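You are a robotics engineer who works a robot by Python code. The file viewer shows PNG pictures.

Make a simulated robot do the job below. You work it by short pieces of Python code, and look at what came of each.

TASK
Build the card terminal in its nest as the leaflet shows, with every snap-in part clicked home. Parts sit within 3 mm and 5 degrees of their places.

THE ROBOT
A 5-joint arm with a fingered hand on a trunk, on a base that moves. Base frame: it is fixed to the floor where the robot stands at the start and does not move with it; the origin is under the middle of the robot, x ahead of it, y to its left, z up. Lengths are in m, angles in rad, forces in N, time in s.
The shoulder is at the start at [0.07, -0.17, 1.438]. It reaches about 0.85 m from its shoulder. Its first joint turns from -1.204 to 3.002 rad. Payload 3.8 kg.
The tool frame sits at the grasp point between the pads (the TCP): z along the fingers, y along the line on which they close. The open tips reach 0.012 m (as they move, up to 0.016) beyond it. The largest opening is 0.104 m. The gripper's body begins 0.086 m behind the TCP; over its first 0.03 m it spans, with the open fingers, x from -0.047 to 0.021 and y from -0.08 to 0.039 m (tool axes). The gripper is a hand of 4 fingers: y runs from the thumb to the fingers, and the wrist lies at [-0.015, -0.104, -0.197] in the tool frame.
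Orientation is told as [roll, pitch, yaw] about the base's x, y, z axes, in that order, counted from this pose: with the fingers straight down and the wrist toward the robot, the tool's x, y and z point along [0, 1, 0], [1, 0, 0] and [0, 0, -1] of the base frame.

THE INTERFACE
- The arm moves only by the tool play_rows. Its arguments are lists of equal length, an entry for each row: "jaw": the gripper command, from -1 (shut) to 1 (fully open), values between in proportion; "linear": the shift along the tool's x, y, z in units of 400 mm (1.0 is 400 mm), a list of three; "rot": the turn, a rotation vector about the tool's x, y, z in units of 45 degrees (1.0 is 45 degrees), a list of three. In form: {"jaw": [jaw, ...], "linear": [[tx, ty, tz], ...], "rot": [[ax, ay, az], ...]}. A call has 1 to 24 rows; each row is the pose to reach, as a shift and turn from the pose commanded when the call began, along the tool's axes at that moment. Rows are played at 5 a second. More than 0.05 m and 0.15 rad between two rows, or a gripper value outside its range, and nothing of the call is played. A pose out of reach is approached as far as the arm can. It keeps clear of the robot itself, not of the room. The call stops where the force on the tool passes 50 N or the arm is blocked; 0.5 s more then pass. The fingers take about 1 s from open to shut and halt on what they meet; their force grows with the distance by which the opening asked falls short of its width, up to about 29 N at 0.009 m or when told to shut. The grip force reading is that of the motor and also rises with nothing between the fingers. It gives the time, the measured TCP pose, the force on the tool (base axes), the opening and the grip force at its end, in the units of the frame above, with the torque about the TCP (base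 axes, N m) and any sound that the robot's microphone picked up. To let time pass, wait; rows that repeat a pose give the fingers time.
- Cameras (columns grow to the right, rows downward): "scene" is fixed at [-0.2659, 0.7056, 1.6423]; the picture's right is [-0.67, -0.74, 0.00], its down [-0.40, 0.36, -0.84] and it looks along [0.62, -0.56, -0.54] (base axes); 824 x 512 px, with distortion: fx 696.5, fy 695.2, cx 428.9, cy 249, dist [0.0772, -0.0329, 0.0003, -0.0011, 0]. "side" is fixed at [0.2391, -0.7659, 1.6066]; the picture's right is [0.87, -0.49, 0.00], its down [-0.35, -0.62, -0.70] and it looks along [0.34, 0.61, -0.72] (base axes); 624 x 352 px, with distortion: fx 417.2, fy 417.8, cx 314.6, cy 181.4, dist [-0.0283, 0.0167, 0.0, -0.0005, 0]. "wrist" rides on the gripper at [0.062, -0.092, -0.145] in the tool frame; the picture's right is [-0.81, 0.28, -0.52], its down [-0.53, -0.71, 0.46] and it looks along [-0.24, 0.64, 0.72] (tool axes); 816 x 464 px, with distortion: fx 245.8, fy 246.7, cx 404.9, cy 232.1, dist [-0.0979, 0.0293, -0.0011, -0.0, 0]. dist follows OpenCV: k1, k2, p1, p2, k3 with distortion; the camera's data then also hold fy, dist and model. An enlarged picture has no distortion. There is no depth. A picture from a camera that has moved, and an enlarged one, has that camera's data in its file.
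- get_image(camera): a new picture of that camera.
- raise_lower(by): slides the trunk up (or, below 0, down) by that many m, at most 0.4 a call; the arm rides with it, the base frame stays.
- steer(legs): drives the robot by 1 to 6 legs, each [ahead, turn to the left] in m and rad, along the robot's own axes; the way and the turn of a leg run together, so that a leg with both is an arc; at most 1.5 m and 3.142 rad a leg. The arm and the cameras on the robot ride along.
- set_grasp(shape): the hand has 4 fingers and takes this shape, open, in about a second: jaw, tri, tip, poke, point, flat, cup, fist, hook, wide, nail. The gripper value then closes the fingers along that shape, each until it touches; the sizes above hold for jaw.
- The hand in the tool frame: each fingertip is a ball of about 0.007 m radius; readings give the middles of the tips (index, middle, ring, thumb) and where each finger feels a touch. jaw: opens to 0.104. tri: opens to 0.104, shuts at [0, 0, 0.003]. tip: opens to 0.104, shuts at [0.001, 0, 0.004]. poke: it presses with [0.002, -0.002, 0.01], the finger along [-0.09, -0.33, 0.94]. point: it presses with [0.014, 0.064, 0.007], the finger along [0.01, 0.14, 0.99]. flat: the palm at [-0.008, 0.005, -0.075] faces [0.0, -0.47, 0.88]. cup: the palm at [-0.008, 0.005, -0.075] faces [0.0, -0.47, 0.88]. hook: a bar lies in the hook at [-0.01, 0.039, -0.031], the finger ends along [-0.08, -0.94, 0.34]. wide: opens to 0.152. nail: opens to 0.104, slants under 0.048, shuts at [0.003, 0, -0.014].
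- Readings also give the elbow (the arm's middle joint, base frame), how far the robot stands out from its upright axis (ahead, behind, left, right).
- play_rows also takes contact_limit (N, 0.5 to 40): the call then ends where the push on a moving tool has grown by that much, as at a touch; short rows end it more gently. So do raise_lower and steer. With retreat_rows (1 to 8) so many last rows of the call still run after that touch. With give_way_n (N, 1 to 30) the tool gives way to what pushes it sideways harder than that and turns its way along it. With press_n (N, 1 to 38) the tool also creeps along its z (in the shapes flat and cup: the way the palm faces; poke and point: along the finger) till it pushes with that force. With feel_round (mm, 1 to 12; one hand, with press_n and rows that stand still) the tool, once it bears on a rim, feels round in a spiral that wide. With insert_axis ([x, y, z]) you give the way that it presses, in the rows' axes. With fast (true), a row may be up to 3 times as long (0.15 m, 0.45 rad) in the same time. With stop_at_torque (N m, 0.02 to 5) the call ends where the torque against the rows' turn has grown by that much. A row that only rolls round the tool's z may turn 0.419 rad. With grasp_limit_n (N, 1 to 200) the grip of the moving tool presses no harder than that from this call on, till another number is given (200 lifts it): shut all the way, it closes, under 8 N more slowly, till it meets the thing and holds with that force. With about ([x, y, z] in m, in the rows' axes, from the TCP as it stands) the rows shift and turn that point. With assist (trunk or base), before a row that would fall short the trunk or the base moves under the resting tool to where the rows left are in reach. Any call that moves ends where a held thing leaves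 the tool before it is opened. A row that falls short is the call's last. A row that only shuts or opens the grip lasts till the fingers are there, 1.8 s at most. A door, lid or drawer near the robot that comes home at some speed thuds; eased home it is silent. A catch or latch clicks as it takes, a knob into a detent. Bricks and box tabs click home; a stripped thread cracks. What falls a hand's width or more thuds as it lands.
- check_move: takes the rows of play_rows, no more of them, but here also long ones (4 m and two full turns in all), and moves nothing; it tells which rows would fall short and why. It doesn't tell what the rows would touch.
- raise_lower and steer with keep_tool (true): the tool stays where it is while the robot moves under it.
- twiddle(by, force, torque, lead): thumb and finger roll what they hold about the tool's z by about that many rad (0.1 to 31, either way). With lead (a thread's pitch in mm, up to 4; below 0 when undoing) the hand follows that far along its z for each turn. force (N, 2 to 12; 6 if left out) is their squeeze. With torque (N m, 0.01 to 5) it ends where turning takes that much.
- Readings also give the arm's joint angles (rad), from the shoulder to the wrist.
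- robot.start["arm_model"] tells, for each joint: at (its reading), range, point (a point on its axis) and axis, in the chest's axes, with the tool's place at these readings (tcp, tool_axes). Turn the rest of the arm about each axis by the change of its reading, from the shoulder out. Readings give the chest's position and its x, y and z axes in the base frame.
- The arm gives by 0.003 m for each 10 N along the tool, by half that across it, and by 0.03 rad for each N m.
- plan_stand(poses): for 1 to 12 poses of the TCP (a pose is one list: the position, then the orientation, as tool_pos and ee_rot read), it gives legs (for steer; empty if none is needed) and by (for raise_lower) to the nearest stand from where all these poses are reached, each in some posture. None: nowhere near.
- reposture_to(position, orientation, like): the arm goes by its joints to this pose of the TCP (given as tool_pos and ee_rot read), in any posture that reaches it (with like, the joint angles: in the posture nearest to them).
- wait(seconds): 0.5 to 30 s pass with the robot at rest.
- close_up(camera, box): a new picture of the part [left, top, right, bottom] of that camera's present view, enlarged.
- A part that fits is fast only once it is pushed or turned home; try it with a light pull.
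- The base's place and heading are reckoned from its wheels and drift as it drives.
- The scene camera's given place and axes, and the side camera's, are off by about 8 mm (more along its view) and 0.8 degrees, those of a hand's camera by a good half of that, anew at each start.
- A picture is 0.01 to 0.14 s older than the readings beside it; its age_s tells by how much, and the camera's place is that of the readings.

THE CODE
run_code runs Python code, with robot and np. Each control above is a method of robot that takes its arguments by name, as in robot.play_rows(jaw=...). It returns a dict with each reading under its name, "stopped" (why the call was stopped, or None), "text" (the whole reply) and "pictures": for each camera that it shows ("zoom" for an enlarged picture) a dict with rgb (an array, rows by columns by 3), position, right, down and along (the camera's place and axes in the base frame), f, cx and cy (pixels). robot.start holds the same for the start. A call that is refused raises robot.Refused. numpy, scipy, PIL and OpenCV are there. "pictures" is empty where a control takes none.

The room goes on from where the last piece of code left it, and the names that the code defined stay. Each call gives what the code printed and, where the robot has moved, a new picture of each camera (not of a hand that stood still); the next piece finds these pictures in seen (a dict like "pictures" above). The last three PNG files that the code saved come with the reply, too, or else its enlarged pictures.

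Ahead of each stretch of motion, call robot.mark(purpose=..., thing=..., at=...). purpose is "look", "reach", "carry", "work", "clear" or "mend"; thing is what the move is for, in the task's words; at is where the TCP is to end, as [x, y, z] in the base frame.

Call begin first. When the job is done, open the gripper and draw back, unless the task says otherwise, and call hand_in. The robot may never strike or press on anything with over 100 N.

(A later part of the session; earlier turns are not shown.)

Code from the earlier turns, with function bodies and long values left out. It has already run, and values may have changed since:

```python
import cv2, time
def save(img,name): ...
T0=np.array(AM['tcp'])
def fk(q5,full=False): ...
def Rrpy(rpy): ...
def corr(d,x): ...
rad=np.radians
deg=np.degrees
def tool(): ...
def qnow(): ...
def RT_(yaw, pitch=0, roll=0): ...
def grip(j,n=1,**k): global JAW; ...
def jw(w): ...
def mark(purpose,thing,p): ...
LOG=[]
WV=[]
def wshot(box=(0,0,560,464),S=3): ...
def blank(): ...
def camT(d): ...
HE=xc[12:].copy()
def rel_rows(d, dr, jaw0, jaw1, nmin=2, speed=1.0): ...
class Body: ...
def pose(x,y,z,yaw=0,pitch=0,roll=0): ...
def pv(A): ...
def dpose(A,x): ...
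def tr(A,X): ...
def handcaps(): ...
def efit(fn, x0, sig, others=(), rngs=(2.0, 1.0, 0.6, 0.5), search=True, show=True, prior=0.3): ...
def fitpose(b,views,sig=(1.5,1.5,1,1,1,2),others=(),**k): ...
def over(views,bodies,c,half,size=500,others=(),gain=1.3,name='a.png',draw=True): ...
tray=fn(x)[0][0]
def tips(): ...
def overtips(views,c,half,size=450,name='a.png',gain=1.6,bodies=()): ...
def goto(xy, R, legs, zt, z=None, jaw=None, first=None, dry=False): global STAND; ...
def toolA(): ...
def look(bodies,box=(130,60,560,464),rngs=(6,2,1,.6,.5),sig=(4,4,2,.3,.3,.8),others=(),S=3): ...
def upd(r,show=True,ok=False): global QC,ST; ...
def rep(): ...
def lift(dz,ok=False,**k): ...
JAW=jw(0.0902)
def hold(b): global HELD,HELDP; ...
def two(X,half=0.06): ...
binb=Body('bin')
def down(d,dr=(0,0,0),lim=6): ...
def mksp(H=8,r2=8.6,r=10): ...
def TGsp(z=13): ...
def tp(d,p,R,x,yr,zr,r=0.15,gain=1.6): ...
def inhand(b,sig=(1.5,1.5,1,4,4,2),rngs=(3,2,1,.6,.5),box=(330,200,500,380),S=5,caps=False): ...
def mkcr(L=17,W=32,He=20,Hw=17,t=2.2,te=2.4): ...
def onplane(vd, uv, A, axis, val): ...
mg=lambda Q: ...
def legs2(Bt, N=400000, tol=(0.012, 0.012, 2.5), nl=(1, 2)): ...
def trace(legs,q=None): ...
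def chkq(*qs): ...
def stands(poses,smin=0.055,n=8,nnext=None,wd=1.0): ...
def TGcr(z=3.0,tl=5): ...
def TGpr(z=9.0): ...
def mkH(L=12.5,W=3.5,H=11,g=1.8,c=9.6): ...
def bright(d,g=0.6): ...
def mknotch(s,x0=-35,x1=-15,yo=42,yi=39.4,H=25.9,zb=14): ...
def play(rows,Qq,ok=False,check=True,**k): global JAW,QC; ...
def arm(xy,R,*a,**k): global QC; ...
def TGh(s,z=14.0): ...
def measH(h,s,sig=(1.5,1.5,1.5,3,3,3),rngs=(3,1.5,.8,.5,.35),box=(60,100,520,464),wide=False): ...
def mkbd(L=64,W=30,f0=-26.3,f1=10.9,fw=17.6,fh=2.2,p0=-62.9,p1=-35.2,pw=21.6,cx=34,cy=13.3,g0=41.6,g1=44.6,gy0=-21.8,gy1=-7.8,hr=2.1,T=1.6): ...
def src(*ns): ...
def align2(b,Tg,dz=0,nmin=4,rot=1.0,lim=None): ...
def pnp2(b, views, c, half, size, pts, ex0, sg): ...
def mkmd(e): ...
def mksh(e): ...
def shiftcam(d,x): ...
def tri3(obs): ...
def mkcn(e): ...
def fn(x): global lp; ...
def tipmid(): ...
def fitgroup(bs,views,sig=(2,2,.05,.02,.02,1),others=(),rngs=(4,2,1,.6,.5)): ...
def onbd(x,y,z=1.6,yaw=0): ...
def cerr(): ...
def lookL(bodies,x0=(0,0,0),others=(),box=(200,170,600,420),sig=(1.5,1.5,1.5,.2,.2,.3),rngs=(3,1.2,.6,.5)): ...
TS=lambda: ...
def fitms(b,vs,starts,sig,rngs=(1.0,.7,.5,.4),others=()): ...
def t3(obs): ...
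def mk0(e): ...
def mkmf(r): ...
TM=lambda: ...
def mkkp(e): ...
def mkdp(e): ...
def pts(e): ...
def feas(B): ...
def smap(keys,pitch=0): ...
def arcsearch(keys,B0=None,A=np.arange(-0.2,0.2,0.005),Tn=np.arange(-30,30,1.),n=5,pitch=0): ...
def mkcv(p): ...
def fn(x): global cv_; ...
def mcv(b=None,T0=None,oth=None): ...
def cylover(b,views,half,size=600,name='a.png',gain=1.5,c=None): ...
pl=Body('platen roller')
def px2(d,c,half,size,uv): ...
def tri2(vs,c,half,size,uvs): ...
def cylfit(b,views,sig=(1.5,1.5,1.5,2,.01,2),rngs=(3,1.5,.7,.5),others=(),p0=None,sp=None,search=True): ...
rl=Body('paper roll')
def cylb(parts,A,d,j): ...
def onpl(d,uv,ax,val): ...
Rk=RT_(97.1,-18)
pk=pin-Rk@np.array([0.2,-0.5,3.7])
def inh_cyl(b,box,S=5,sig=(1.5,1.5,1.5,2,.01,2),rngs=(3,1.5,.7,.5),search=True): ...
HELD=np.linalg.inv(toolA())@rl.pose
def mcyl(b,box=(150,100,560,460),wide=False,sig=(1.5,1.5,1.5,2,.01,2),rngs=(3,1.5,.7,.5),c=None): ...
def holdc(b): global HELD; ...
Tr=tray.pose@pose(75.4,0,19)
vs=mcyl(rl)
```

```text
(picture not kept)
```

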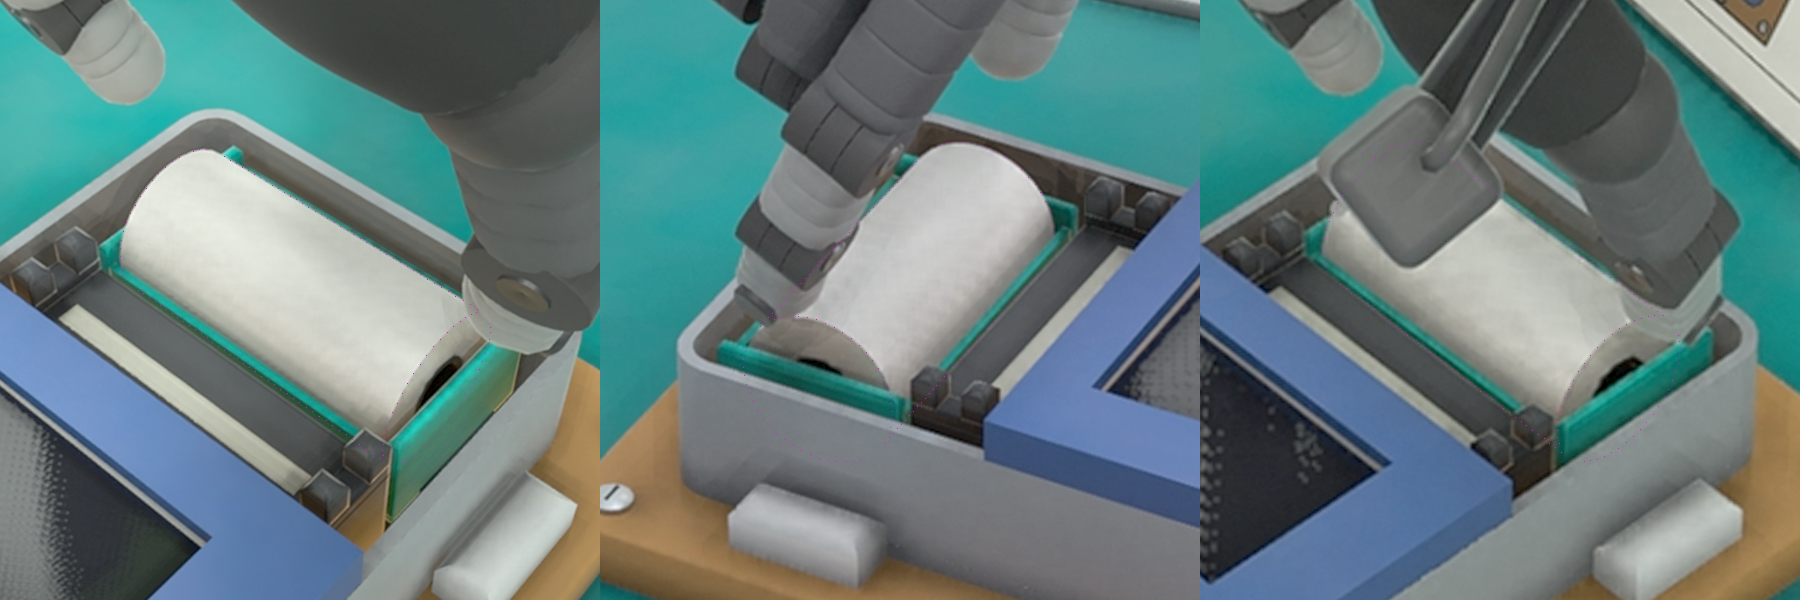

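```python
blank()
RL0=rl.pose.copy()
print(pv(binb.pose),np.round(binb.B,1).tolist())
bv=two([-0.02,0.2,0.02],0.12);fitpose(binb,bv,sig=(1,1,.2,.1,.1,.5),rngs=(2,1,.6))
over(bv,[binb],[-40,260,20],70,size=700)
print(tr(np.linalg.inv(binb.pose),np.array([[-51.6,283.6,9.]])).round(1))
Rk=RT_(90,0);pk=pl.pose[:3,3]-Rk@np.array([0.2,-1.0,3.7]);print(pk)
for t in (12,14,16,18):
    try: print(t,end=' ');goto(pk[:2]/1e3,Rk,[[0,rad(t)]],0.07,dry=True)
    except Exception as e: print(e)
```

```text
[-22. 181.   0.  -5.   0.   0.] [[-75, -75, 0, 75, 75, 32]]
Traceback (most recent call last):
  File "code371", line 4, in <module>
    bv=two([-0.02,0.2,0.02],0.12);fitpose(binb,bv,sig=(1,1,.2,.1,.1,.5),rngs=(2,1,.6))
                                  ~~~~~~~^^^^^^^^^^^^^^^^^^^^^^^^^^^^^^^^^^^^^^^^^^^^^
ValueError: need at least one array to concatenate
at 723 s; pictures: z.png
```

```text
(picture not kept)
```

```python
blank()
def mkbin(p):
    b=Body('bin');a,c,h,t=p;b.rect(-a,a,-c,c,h,6).rect(-a+t,a-t,-c+t,c-t,h,6);return b
B0_=binb.pose.copy();q0=np.array([75,75,32,3.])
def fn(x):
    global bb_
    bb_=mkbin(q0+x[6:]);bb_.pose=dpose(B0_,x[:6]);return [bb_],bv
x=efit(fn,np.zeros(10),[2,2,.01,.01,.01,1.5,1.5,1.5,1.5,1],rngs=(4,2,1,.6));print(pv(bb_.pose),q0+x[6:])
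over(bv,[bb_],[-30,220,20],110,size=800)
print(tr(np.linalg.inv(bb_.pose),np.array([[-51.6,283.6,9.]])).round(1))
Rk=RT_(90,0);pk=pl.pose[:3,3]-Rk@np.array([0.2,-1.0,3.7]);print(pk)
for t in (12,14,16,18):
    try: print(t,end=' ');goto(pk[:2]/1e3,Rk,[[0,rad(t)]],0.07,dry=True)
    except Exception as e: print(e)
```

```text
fit [((320, 320), 'inl 320', '0.04'), ((320, 318), 'inl 317', '0.05')] sd [0.04 0.04 0.02 0.01 0.02 0.03 0.04 0.04 0.04 0.05]
[-23.09 182.14  -0.    -4.54   0.     0.  ] [74.6219 74.7554 29.5361  2.5549]
[[-36.4  98.9   9. ]]
[-51.425  317.7073  12.4617]
12 index 5 is out of bounds for axis 0 with size 4
14 index 5 is out of bounds for axis 0 with size 4
16 index 5 is out of bounds for axis 0 with size 4
18 index 5 is out of bounds for axis 0 with size 4
at 723 s; pictures: z.png, a.png
```

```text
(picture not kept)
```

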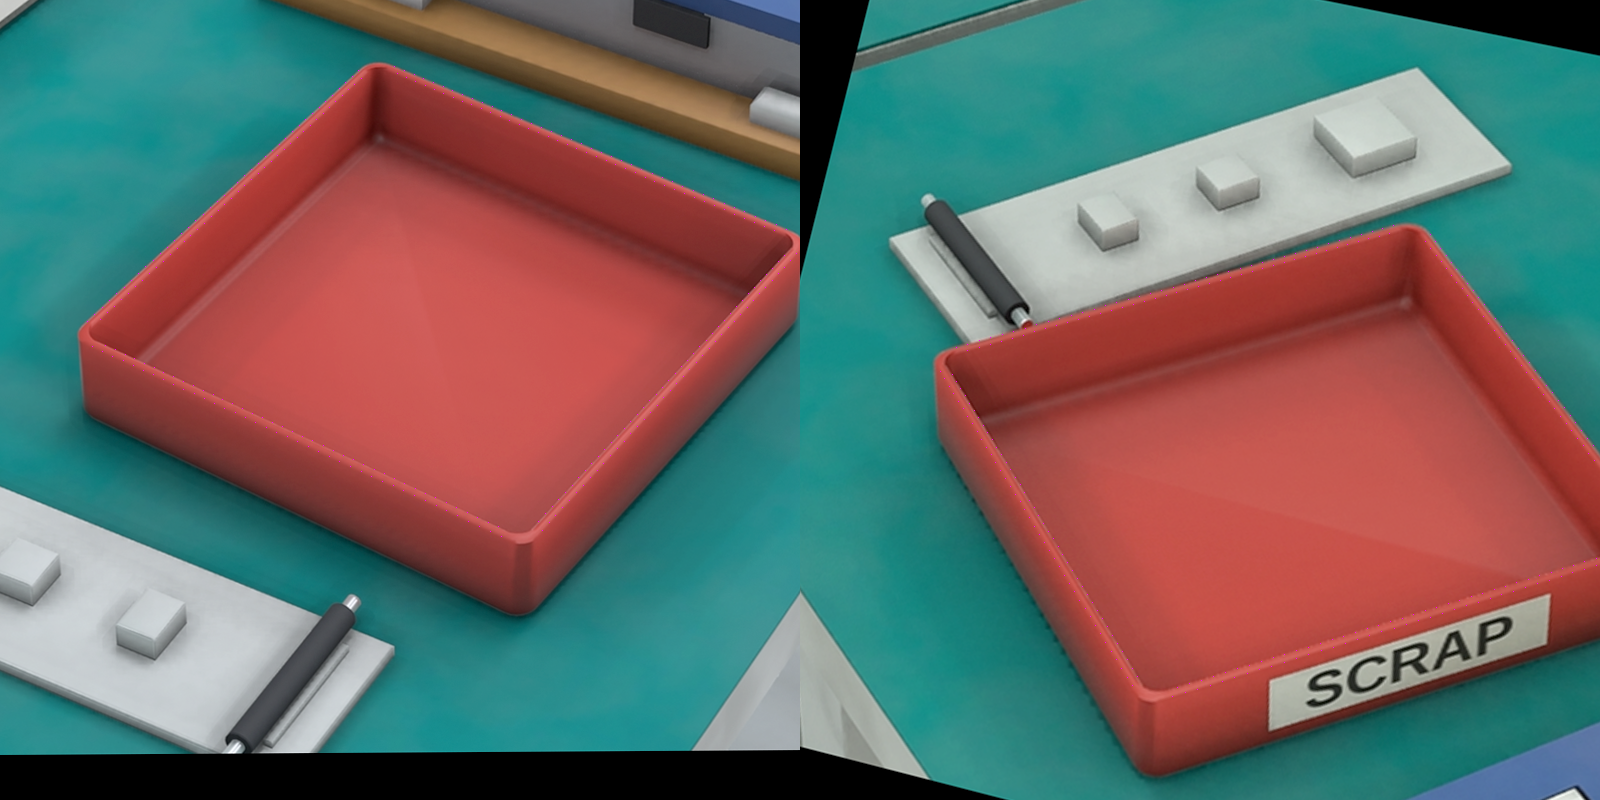

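```python
blank()
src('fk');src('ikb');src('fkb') 
import inspect
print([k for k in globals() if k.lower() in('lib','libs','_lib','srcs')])
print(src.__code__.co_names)
print(robot.start['arm_model'])
```

```text
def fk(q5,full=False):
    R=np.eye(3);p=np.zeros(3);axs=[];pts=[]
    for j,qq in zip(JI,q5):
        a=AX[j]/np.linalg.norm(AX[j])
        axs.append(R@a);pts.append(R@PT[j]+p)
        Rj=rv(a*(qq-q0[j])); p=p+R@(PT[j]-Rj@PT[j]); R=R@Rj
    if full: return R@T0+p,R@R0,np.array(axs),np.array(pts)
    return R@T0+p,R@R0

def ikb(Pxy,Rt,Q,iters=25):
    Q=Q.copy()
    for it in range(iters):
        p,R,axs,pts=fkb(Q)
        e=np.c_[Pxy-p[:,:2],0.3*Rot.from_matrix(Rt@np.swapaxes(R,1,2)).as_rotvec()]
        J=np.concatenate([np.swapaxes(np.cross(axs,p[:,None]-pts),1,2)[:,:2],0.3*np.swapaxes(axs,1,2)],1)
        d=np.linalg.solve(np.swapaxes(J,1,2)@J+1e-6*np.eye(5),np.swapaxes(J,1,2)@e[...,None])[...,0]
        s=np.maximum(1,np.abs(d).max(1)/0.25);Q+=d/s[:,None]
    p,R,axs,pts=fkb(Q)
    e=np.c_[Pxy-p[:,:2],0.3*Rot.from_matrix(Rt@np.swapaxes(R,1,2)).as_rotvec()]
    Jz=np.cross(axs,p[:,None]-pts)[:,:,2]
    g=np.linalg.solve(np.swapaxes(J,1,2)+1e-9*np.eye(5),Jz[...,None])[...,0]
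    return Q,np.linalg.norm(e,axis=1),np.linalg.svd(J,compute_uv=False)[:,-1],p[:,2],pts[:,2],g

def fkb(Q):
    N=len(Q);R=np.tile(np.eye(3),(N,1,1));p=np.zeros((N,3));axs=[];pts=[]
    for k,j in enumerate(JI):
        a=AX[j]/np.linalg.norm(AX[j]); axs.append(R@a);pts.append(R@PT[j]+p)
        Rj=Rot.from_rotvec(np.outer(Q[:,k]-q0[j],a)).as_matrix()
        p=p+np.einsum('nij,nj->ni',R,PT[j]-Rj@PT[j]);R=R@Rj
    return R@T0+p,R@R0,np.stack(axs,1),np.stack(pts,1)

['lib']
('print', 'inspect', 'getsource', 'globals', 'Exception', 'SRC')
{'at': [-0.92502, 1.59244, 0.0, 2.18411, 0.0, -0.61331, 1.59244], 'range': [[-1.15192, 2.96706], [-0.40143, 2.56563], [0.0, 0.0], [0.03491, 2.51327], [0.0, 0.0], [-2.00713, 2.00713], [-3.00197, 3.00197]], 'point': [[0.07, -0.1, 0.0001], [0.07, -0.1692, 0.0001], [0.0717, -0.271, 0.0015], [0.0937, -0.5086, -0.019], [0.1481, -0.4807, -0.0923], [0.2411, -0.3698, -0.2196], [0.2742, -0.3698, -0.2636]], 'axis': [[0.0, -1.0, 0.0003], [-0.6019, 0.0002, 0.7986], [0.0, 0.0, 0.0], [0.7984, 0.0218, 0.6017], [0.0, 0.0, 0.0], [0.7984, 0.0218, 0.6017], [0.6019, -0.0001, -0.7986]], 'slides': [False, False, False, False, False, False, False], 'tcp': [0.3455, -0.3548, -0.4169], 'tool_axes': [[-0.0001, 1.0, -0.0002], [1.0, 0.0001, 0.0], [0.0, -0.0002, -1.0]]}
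at 723 s; pictures: z.png
```

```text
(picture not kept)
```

```python
blank()
q0=np.array(robot.start['arm_model']['at'],float)
print(T0,np.array(robot.start['arm_model']['tcp']))
p,R=fk(qnow());ch=np.array(ST['chest position']);ax=np.array(ST['chest axes']);print(ch+ax.T@p,ST['tool_pos'],deg(cv2.Rodrigues((ax.T@R)@Rrpy(ST['ee_rot']).T)[0].ravel()))
for t in (12,14,16,18):
    try: print(t,end=' ');goto(pk[:2]/1e3,Rk,[[0,rad(t)]],0.07,dry=True)
    except Exception as e: print(e)
trace([[0,rad(14)]])
```

```text
[ 0.3455 -0.3548 -0.4169] [ 0.3455 -0.3548 -0.4169]
[ 0.5512 -0.0422  0.8819] [0.5519, -0.0422, 0.8811] [ 0.0603 -0.0317  0.0279]
12 clear arm-first 0.081 drive-first 0.045 pre 0.011 z end 0.189 rows 10 q [-0.76  2.16  2.35 -0.19  1.48] via [-0.05  0.23]
14 clear arm-first 0.081 drive-first 0.043 pre 0.011 z end 0.167 rows 9 q [-0.82  2.08  2.33 -0.22  1.42] via [-0.05  0.21]
16 clear arm-first 0.082 drive-first 0.042 pre 0.013 z end 0.148 rows 8 q [-0.86  2.    2.31 -0.24  1.35] via [-0.05  0.2 ]
18 clear arm-first 0.082 drive-first 0.041 pre 0.014 z end 0.132 rows 8 q [-0.9   1.93  2.29 -0.25  1.3 ] via [-0.05  0.18]
hand track [[0.09, 0.04], [0.1, 0.07], [0.11, 0.11], [0.12, 0.14]]
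at 723 s; pictures: z.png
```

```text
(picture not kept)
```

```python
blank()
mark('reach','platen roller',pk/1e3)
goto(pk[:2]/1e3,Rk,[[0,rad(15)]],0.07,z=0.048,jaw=jw(0.067),first='arm')
bb_.name='bin';bb_.occ(-74,74,72.5,74.5,0,29)
w=wshot((200,120,560,460),3);a=camT(w);a['caps']=handcaps();pl.vb=[cylb(pl.mk(pl.par),pl.pose,a,-1)]
v=look([lp,bb_,pl.vb[0]],box=(200,120,560,460),rngs=(12,4,1.5,.7,.5),sig=(6,6,2,.3,.3,1),S=3)
print(tr(np.linalg.inv(pl.pose),np.r_[[tool()[0]*1e3],tips()[[0,3]]]).round(1));print(ST['fingertips'])
overtips([v]+two(pl.pose[:3,3]/1e3+[0,0,.02],0.07),pl.pose[:3,3]+[0,0,15],70,size=600,bodies=[pl.vb[0],lp,bb_])
```

```text
clear arm-first 0.081 drive-first 0.042 pre 0.012 z end 0.157 rows 9 q [-0.84  2.04  2.32 -0.23  1.38] via [-0.05  0.21]
base [-0.4757  0.247 ] 42.6 None
t=729.5 tcp [-52.9 319.1  50.1] rpy [-0.17  0.06 90.18] F [-0.6, 0.0, 0.5] w 0.0645 gf 0.1  
fit [((515, 485), 'inl 366', '0.10')] sd [0.09 0.09 0.37 0.12 0.1  0.03]
cam moved [-0.05 -1.41 -2.18  0.86 -0.19 -0.02]
tcp moved by [-0.05 -1.41 -2.18] turn [ 0.86 -0.19 -0.02]
[[ -1.3   1.   39.2]
 [ -1.5  40.7  35.6]
 [ -1.1 -40.2  36.2]]
[[0.0, 0.0397, 0.0035], [-0.0094, -0.0035, -0.047], [-0.0249, -0.0081, -0.056], [0.0, -0.0412, 0.003]]
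at 730 s; pictures: scene, wrist, side, z.png, a.png
```

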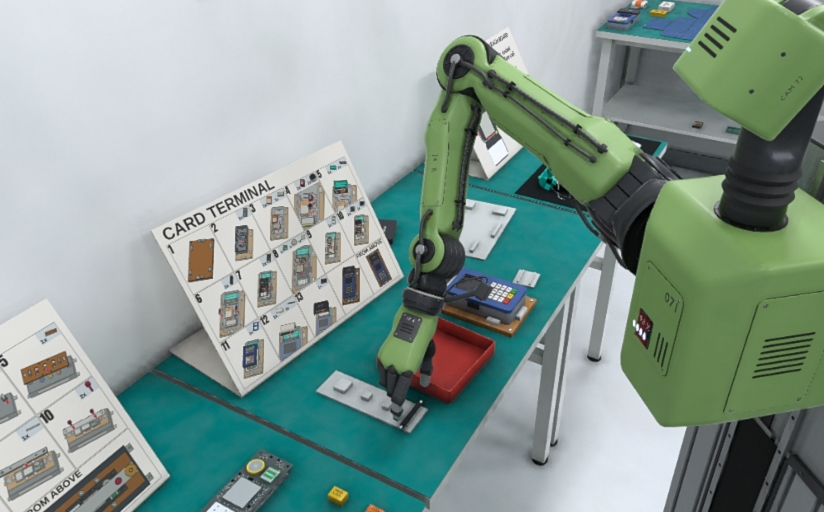

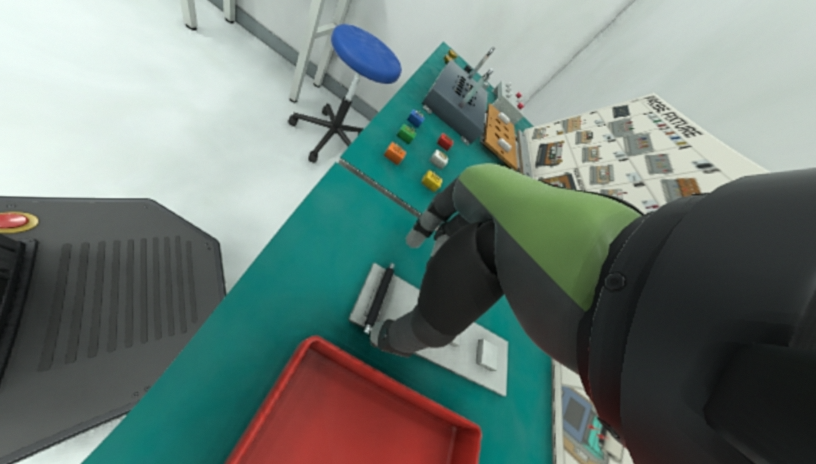

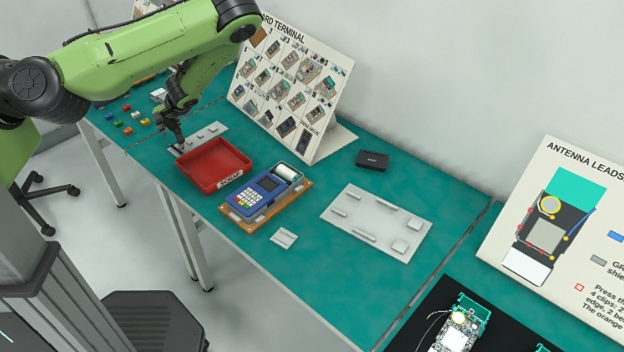

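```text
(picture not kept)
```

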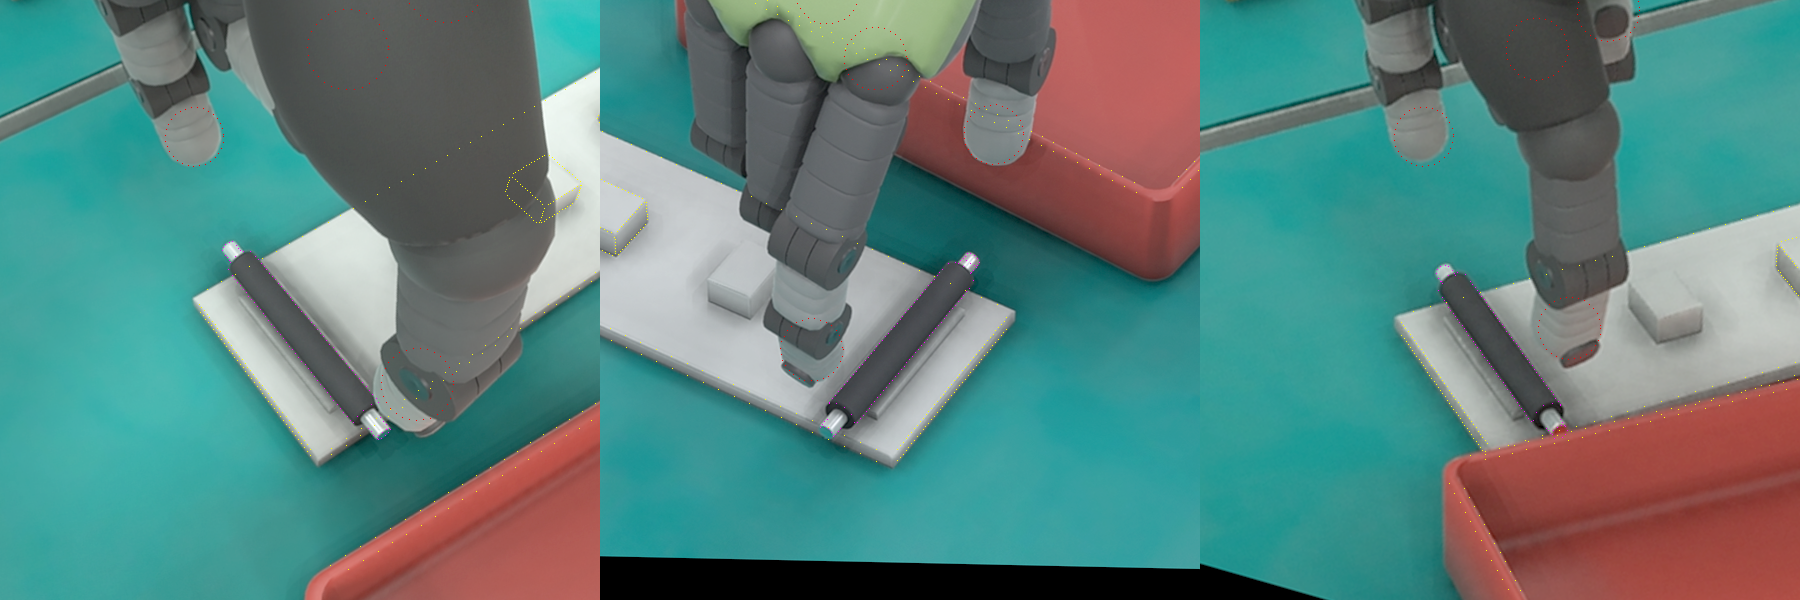

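```python
blank()
down([1.2,-0.1,-29.5],lim=2);print(ST.get('touch'))
fv=two(pl.pose[:3,3]/1e3+[0,0,.005],0.06)
a=camT(wshot((320,200,470,380),5));a['caps']=handcaps()
PL0=pl.pose.copy();cylfit(pl,[a],sig=(1.5,1.5,1.5,.3,.01,.5),rngs=(2.5,1.5,.7,.5));PLW=pl.pose.copy()
print('tips by wrist',tr(np.linalg.inv(PLW),tips()[[0,3]]).round(1));pl.pose=PL0
ims=[overtips(fv+[a],tr(PL0,np.array([[0,s*36,3]]))[0],18,size=500,name=None) for s in(1,-1)]
save(np.vstack(ims),'a.png');print('tips by Dd',tr(np.linalg.inv(PL0),tips()[[0,3]]).round(1))
```

```text
t=732.8 tcp [-51.9 317.6  17. ] rpy [-0.17  0.06 90.05] F [0.1, -0.1, 0.4] w 0.0645 gf 0.1  
None
fit [((85, 84), 'inl 84', '0.02')] sd [0.39 0.61 0.94 0.45 0.02 0.24]
platen roller [-51.42 315.53   8.09  -0.01  -0.     0.05] [ 3.95 26.92  1.91 33.09]
tips by wrist [[ -0.5  41.8   5.4]
 [ -0.4 -39.1   6. ]]
tips by Dd [[ -0.4  40.6   4.7]
 [ -0.2 -40.3   5.3]]
at 733 s; pictures: scene, wrist, side, z.png, a.png
```

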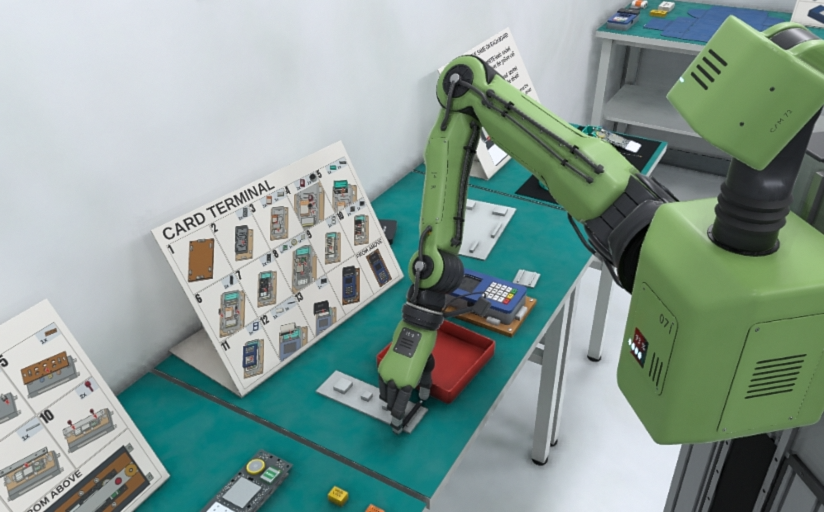

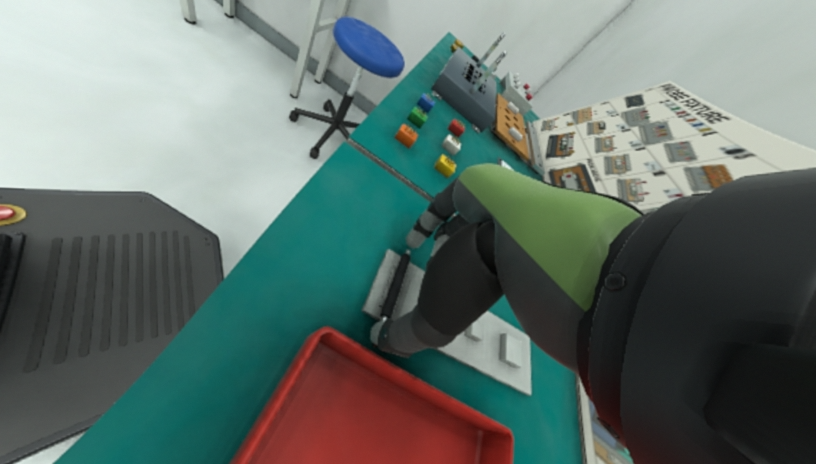

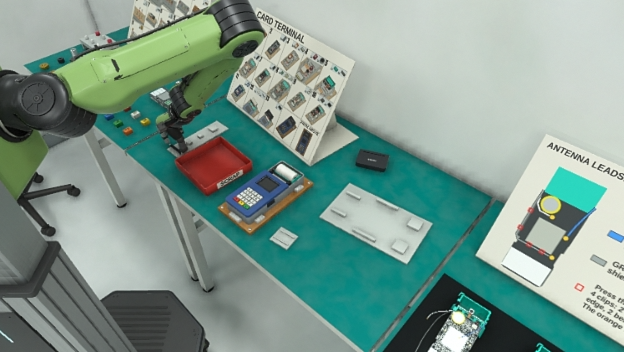

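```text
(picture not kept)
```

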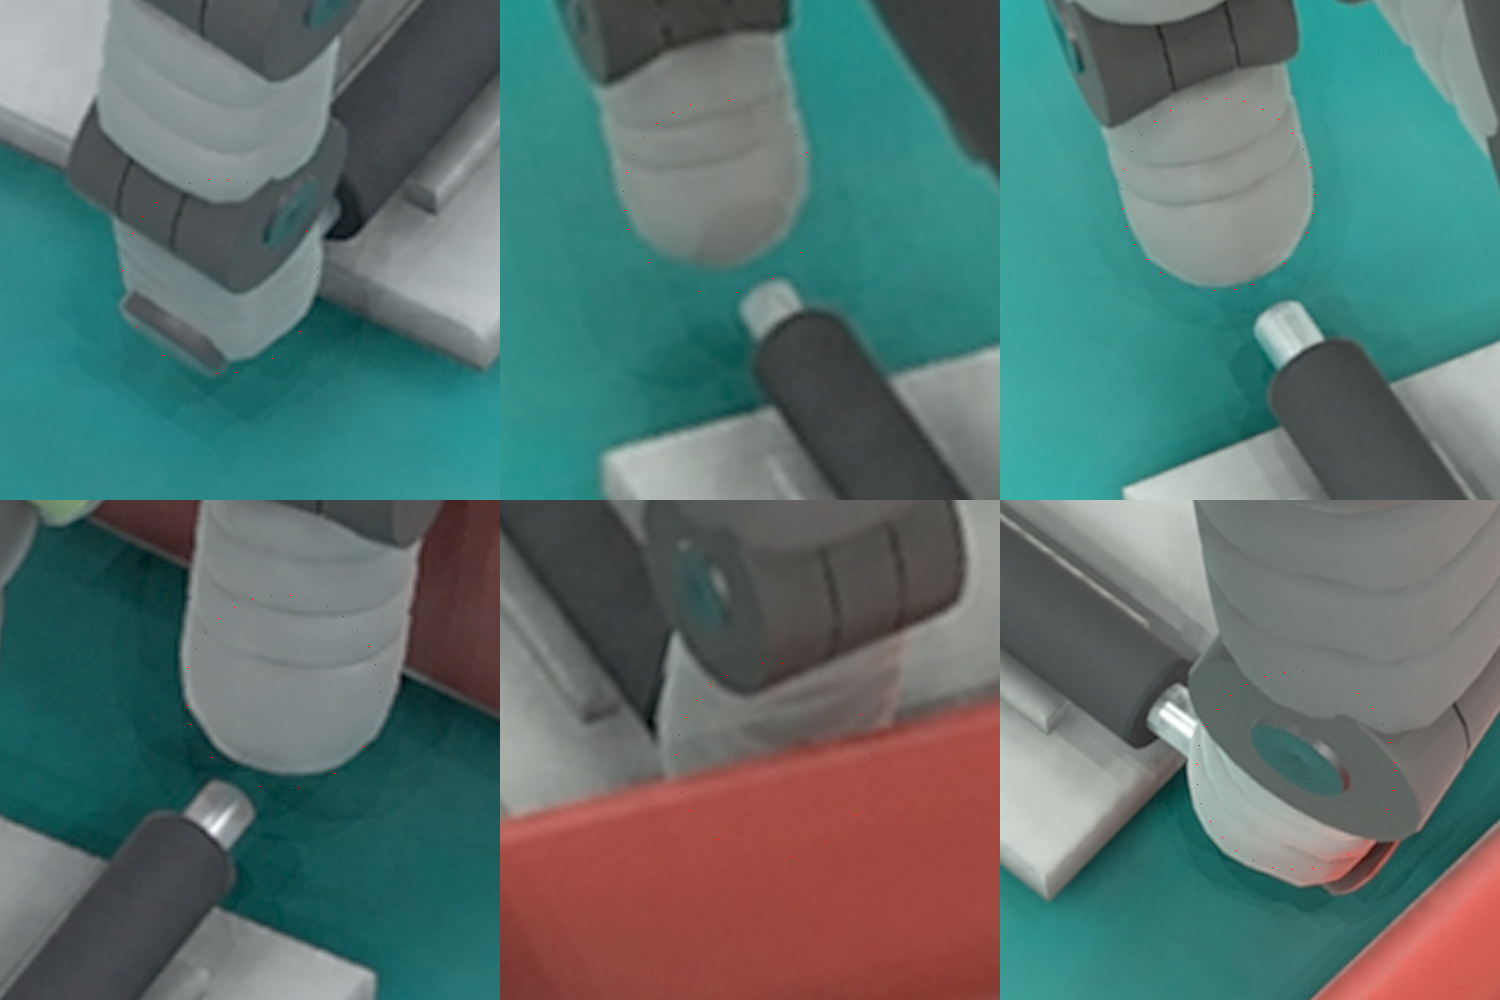

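```python
blank()
rows,dz,Qq=rel_rows(np.array([0.45,-0.5,0])/1e3,np.zeros(3),JAW,jw(0.071));print(dz*1e3)
play(rows,Qq);rep()
lift(-0.0060-dz[-1],contact_limit=2);print(ST.get('touch'),ST['fingertips'])
fv=two(pl.pose[:3,3]/1e3+[0,0,.005],0.06)
a=camT(wshot((320,200,470,380),5));a['caps']=handcaps()
cylfit(pl,[a],sig=(1.5,1.5,1.5,.3,.01,.5),rngs=(2.5,1.5,.7,.5));PLW=pl.pose.copy()
print('tips by wrist',tr(np.linalg.inv(PLW),np.r_[[tool()[0]*1e3],tips()[[0,3]]]).round(1));pl.pose=PL0
ims=[overtips(fv+[a],tr(PL0,np.array([[0,s*36,1]]))[0],18,size=500,name=None) for s in(1,-1)]
save(np.vstack(ims),'a.png');print('tips by Dd',tr(np.linalg.inv(PL0),tips()[[0,3]]).round(1))
```

```text
[ 0.     -0.3574 -0.7136]
t=733.8 tcp [-52.6 316.4  17. ] rpy [-0.17  0.06 90.05] F [0.3, 0.2, 1.2] w 0.0682 gf 0.0  
t=734.7 tcp [-51.4 316.2  10.2] rpy [-0.17  0.06 90.05] F [0.1, 1.0, 0.4] w 0.0682 gf 0.0  
[None, None, None, [0.0004, -0.0569, -0.0176]] [[0.0, 0.0418, 0.004], [-0.0094, -0.0035, -0.047], [-0.0249, -0.0081, -0.056], [-0.0001, -0.0435, 0.0028]]
fit [((85, 85), 'inl 85', '0.03')] sd [0.37 0.55 0.87 0.44 0.02 0.24]
platen roller [-49.72 315.09   7.84   0.    -0.    -0.08] [ 3.95 26.92  1.91 33.09]
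tips by wrist [[ -1.6   1.1   2.4]
 [ -1.7  42.9  -1.6]
 [ -1.5 -42.4  -0.4]]
tips by Dd [[  0.2  41.2  -2.6]
 [  0.5 -44.1  -1.2]]
at 735 s; pictures: scene, wrist, side, z.png, a.png
```

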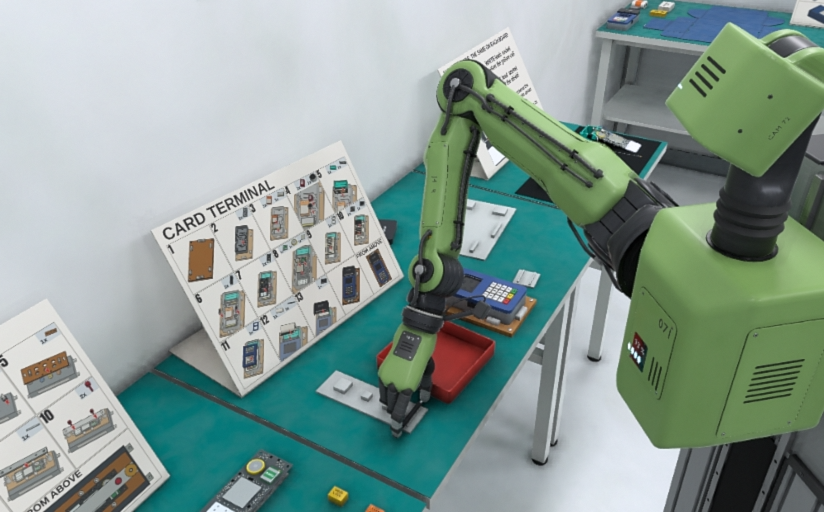

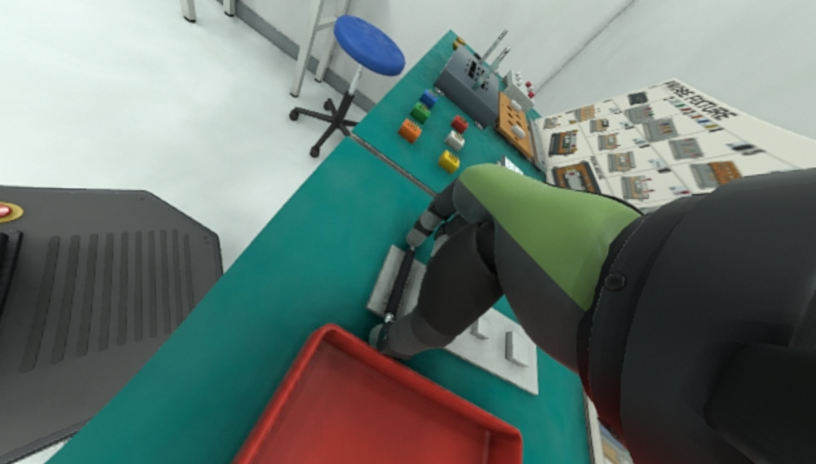

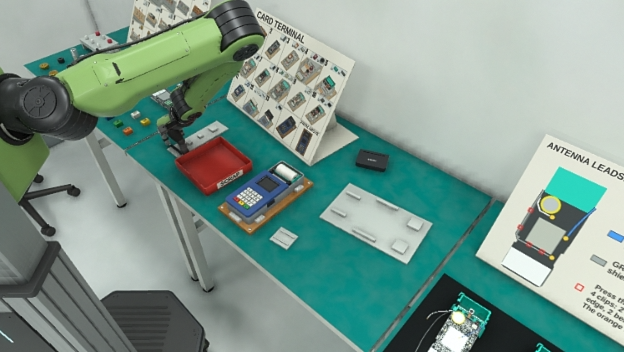

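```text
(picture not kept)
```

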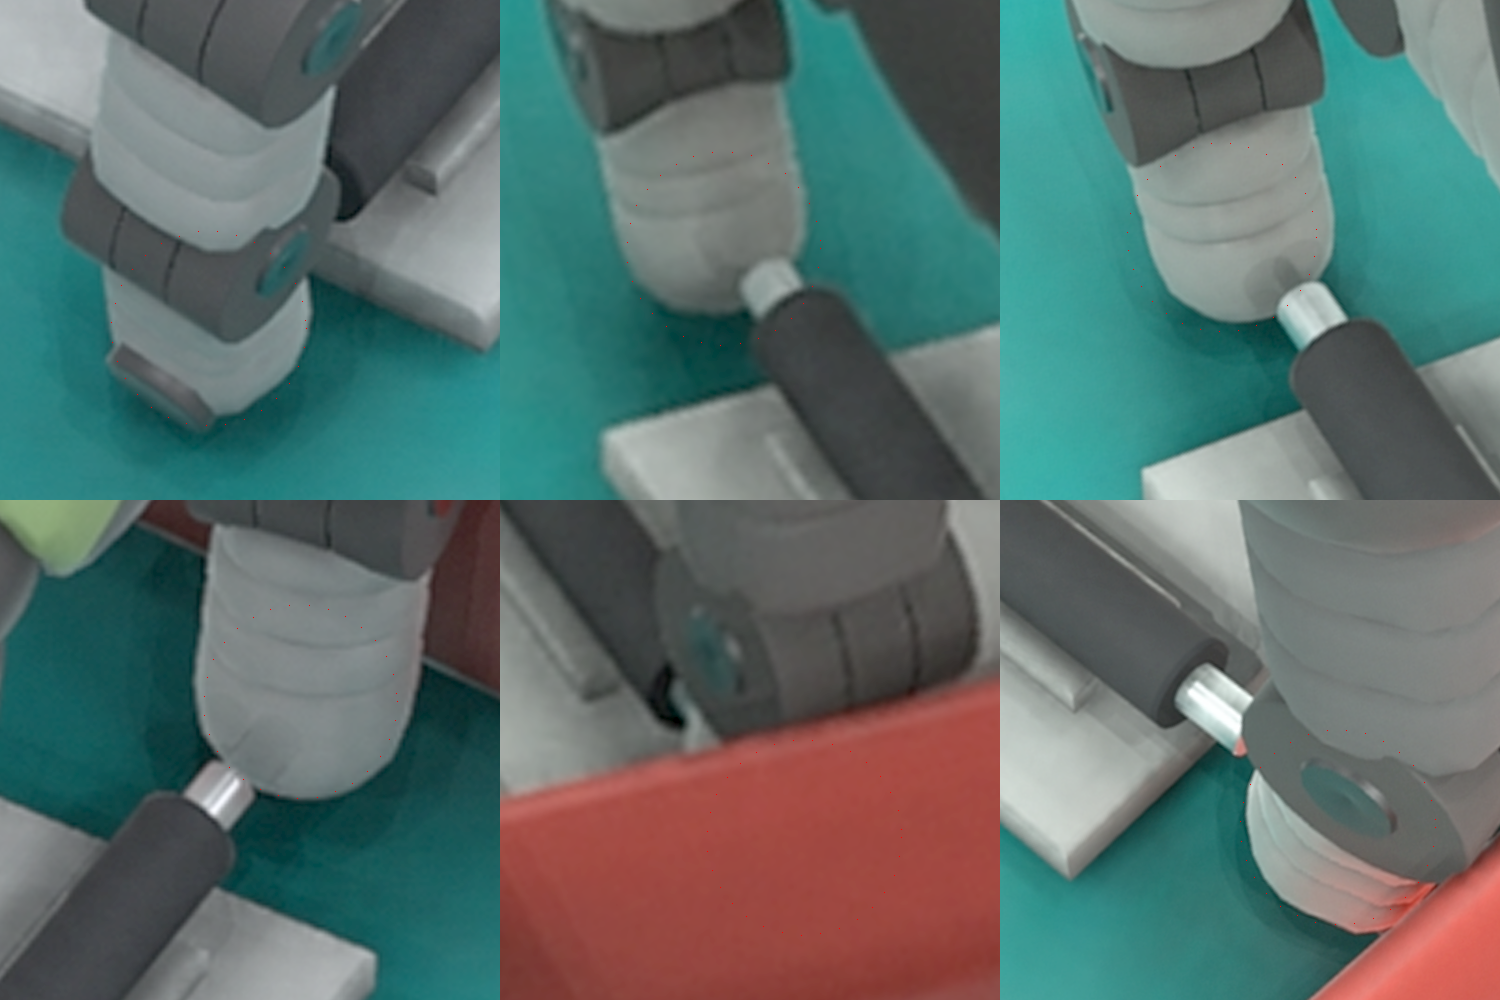

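```python
blank()
def camtool(d):
    s=d['st'];c=corr(d,HE);Rt=Rrpy(s['ee_rot']);return Rt.T@(np.array(c['position'])-s['tool_pos']),Rt.T@np.array([c['right'],c['down'],c['along']]).T
CT=[camtool(d) for d in WV[-60:]];PCm=np.mean([c[0] for c in CT],0);print(PCm*1e3,np.std([c[0] for c in CT],0)*1e3,(CT[-1][0]-PCm)*1e3)
def camN(d):
    a=camT(d);p,R=tool();a=dict(a);a['position']=p+R@PCm;a['caps']=handcaps();return a
a=camN(WV[-1]);pl.pose=PLW.copy();cylfit(pl,[a],sig=(1.5,1.5,1.5,.3,.01,.5),rngs=(2.5,1.5,.7,.5));PLW=pl.pose.copy()
print('tips by wrist',tr(np.linalg.inv(PLW),np.r_[[tool()[0]*1e3],tips()[[0,3]]]).round(2))
ims=[overtips([a],tr(PLW,np.array([[0,s*36,1]]))[0],18,size=500,name=None) for s in(1,-1)];save(np.hstack(ims),'a.png')
print(np.array([l['fingertips'] for l in LOG if l.get('shape')=='tip' and 0.055<l['gripper_width']<0.07])[:,[0,3]].mean(0)*1e3)
```

```text
[  60.9309  -89.7591 -145.7225] [1.0361 0.6503 0.7445] [-0.3405 -0.6473  0.1968]
fit [((87, 87), 'inl 87', '0.03')] sd [0.37 0.55 0.87 0.44 0.02 0.24]
platen roller [-50.07 315.72   8.04  -0.03  -0.    -0.15] [ 3.95 26.92  1.91 33.09]
tips by wrist [[ -1.3    0.43   2.19]
 [ -1.35  42.24  -1.74]
 [ -1.13 -43.06  -0.68]]
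[[ -0.0029  38.2971   4.0618]
 [ -0.1176 -40.0235   3.0206]]
at 735 s; pictures: z.png, a.png
```

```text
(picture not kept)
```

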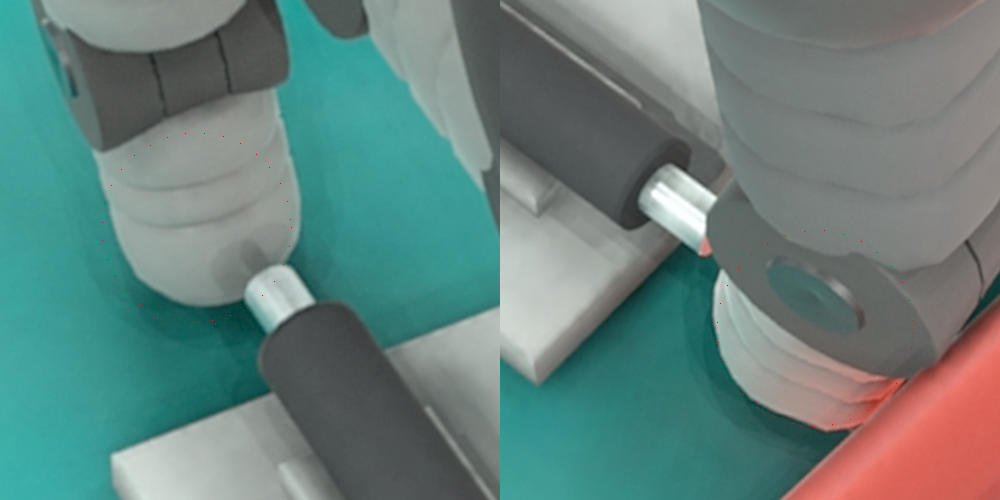

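```python
blank()
grip(-1,2,grasp_limit_n=5);print(ST['touch'],ST['fingertips'])
a=camN(wshot((320,200,470,380),5));cylfit(pl,[a],sig=(1.5,1.5,1.,1,.01,1),rngs=(2.5,1.5,.7,.5));holdc(pl);print(pv(HELD))
print(tr(np.linalg.inv(pl.pose),tr(toolA(),np.array([t for t in ST['touch'] if t])*1e3)).round(1))
fv=two(pl.pose[:3,3]/1e3+[0,0,.005],0.06)
ims=[over(fv+[a],[],tr(PL0,np.array([[0,s*34,1]]))[0],18,size=500,name=None,draw=False,gain=1.6) for s in(1,-1)];save(np.vstack(ims),'a.png')
```

```text
t=736.0 tcp [-51.4 316.2  10.5] rpy [-0.17  0.06 90.05] F [-0.2, 0.2, 0.5] w 0.0609 gf 4.8  {'mean force': [0.04, -0.1, -0.13]}
[[-0.0002, 0.0321, 0.0034], None, None, [0.0003, -0.0345, 0.0034]] [[0.001, 0.0368, 0.0046], [-0.0085, -0.0046, -0.0537], [-0.0247, -0.0073, -0.0612], [-0.0004, -0.0396, 0.0038]]
fit [((74, 74), 'inl 73', '0.02')] sd [0.46 0.69 1.08 0.99 0.02 0.43]
platen roller [-49.89 315.58   7.91  -0.21  -0.    -0.72] [ 3.95 26.92  1.91 33.09]
[  -1.47   -0.58    2.63 -179.74   -0.17  179.34]
[[ -1.4  32.7  -0.4]
 [ -1.6 -33.9  -1.2]]
at 736 s; pictures: scene, wrist, side, z.png, a.png
```

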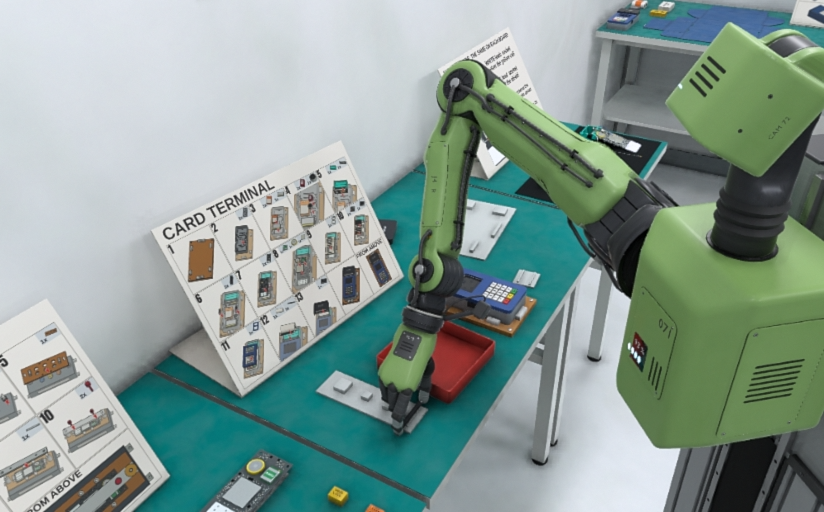

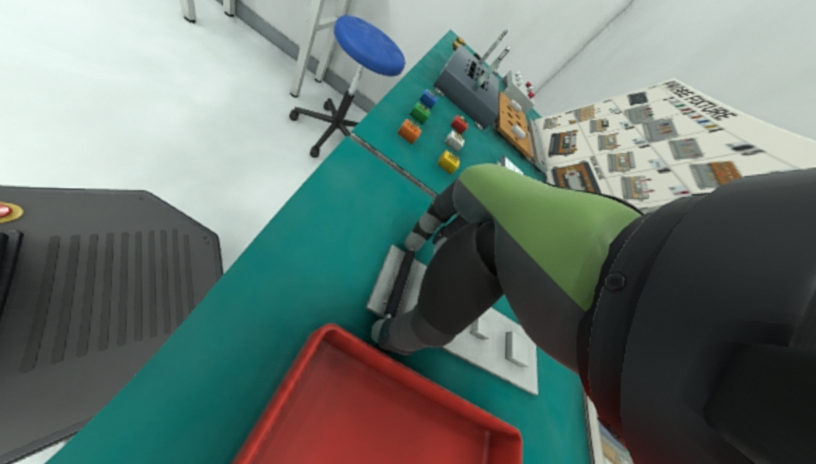

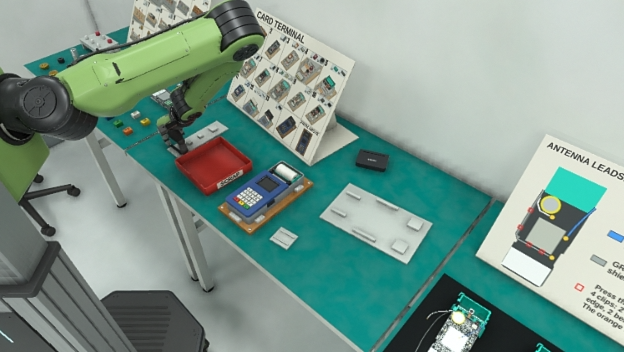

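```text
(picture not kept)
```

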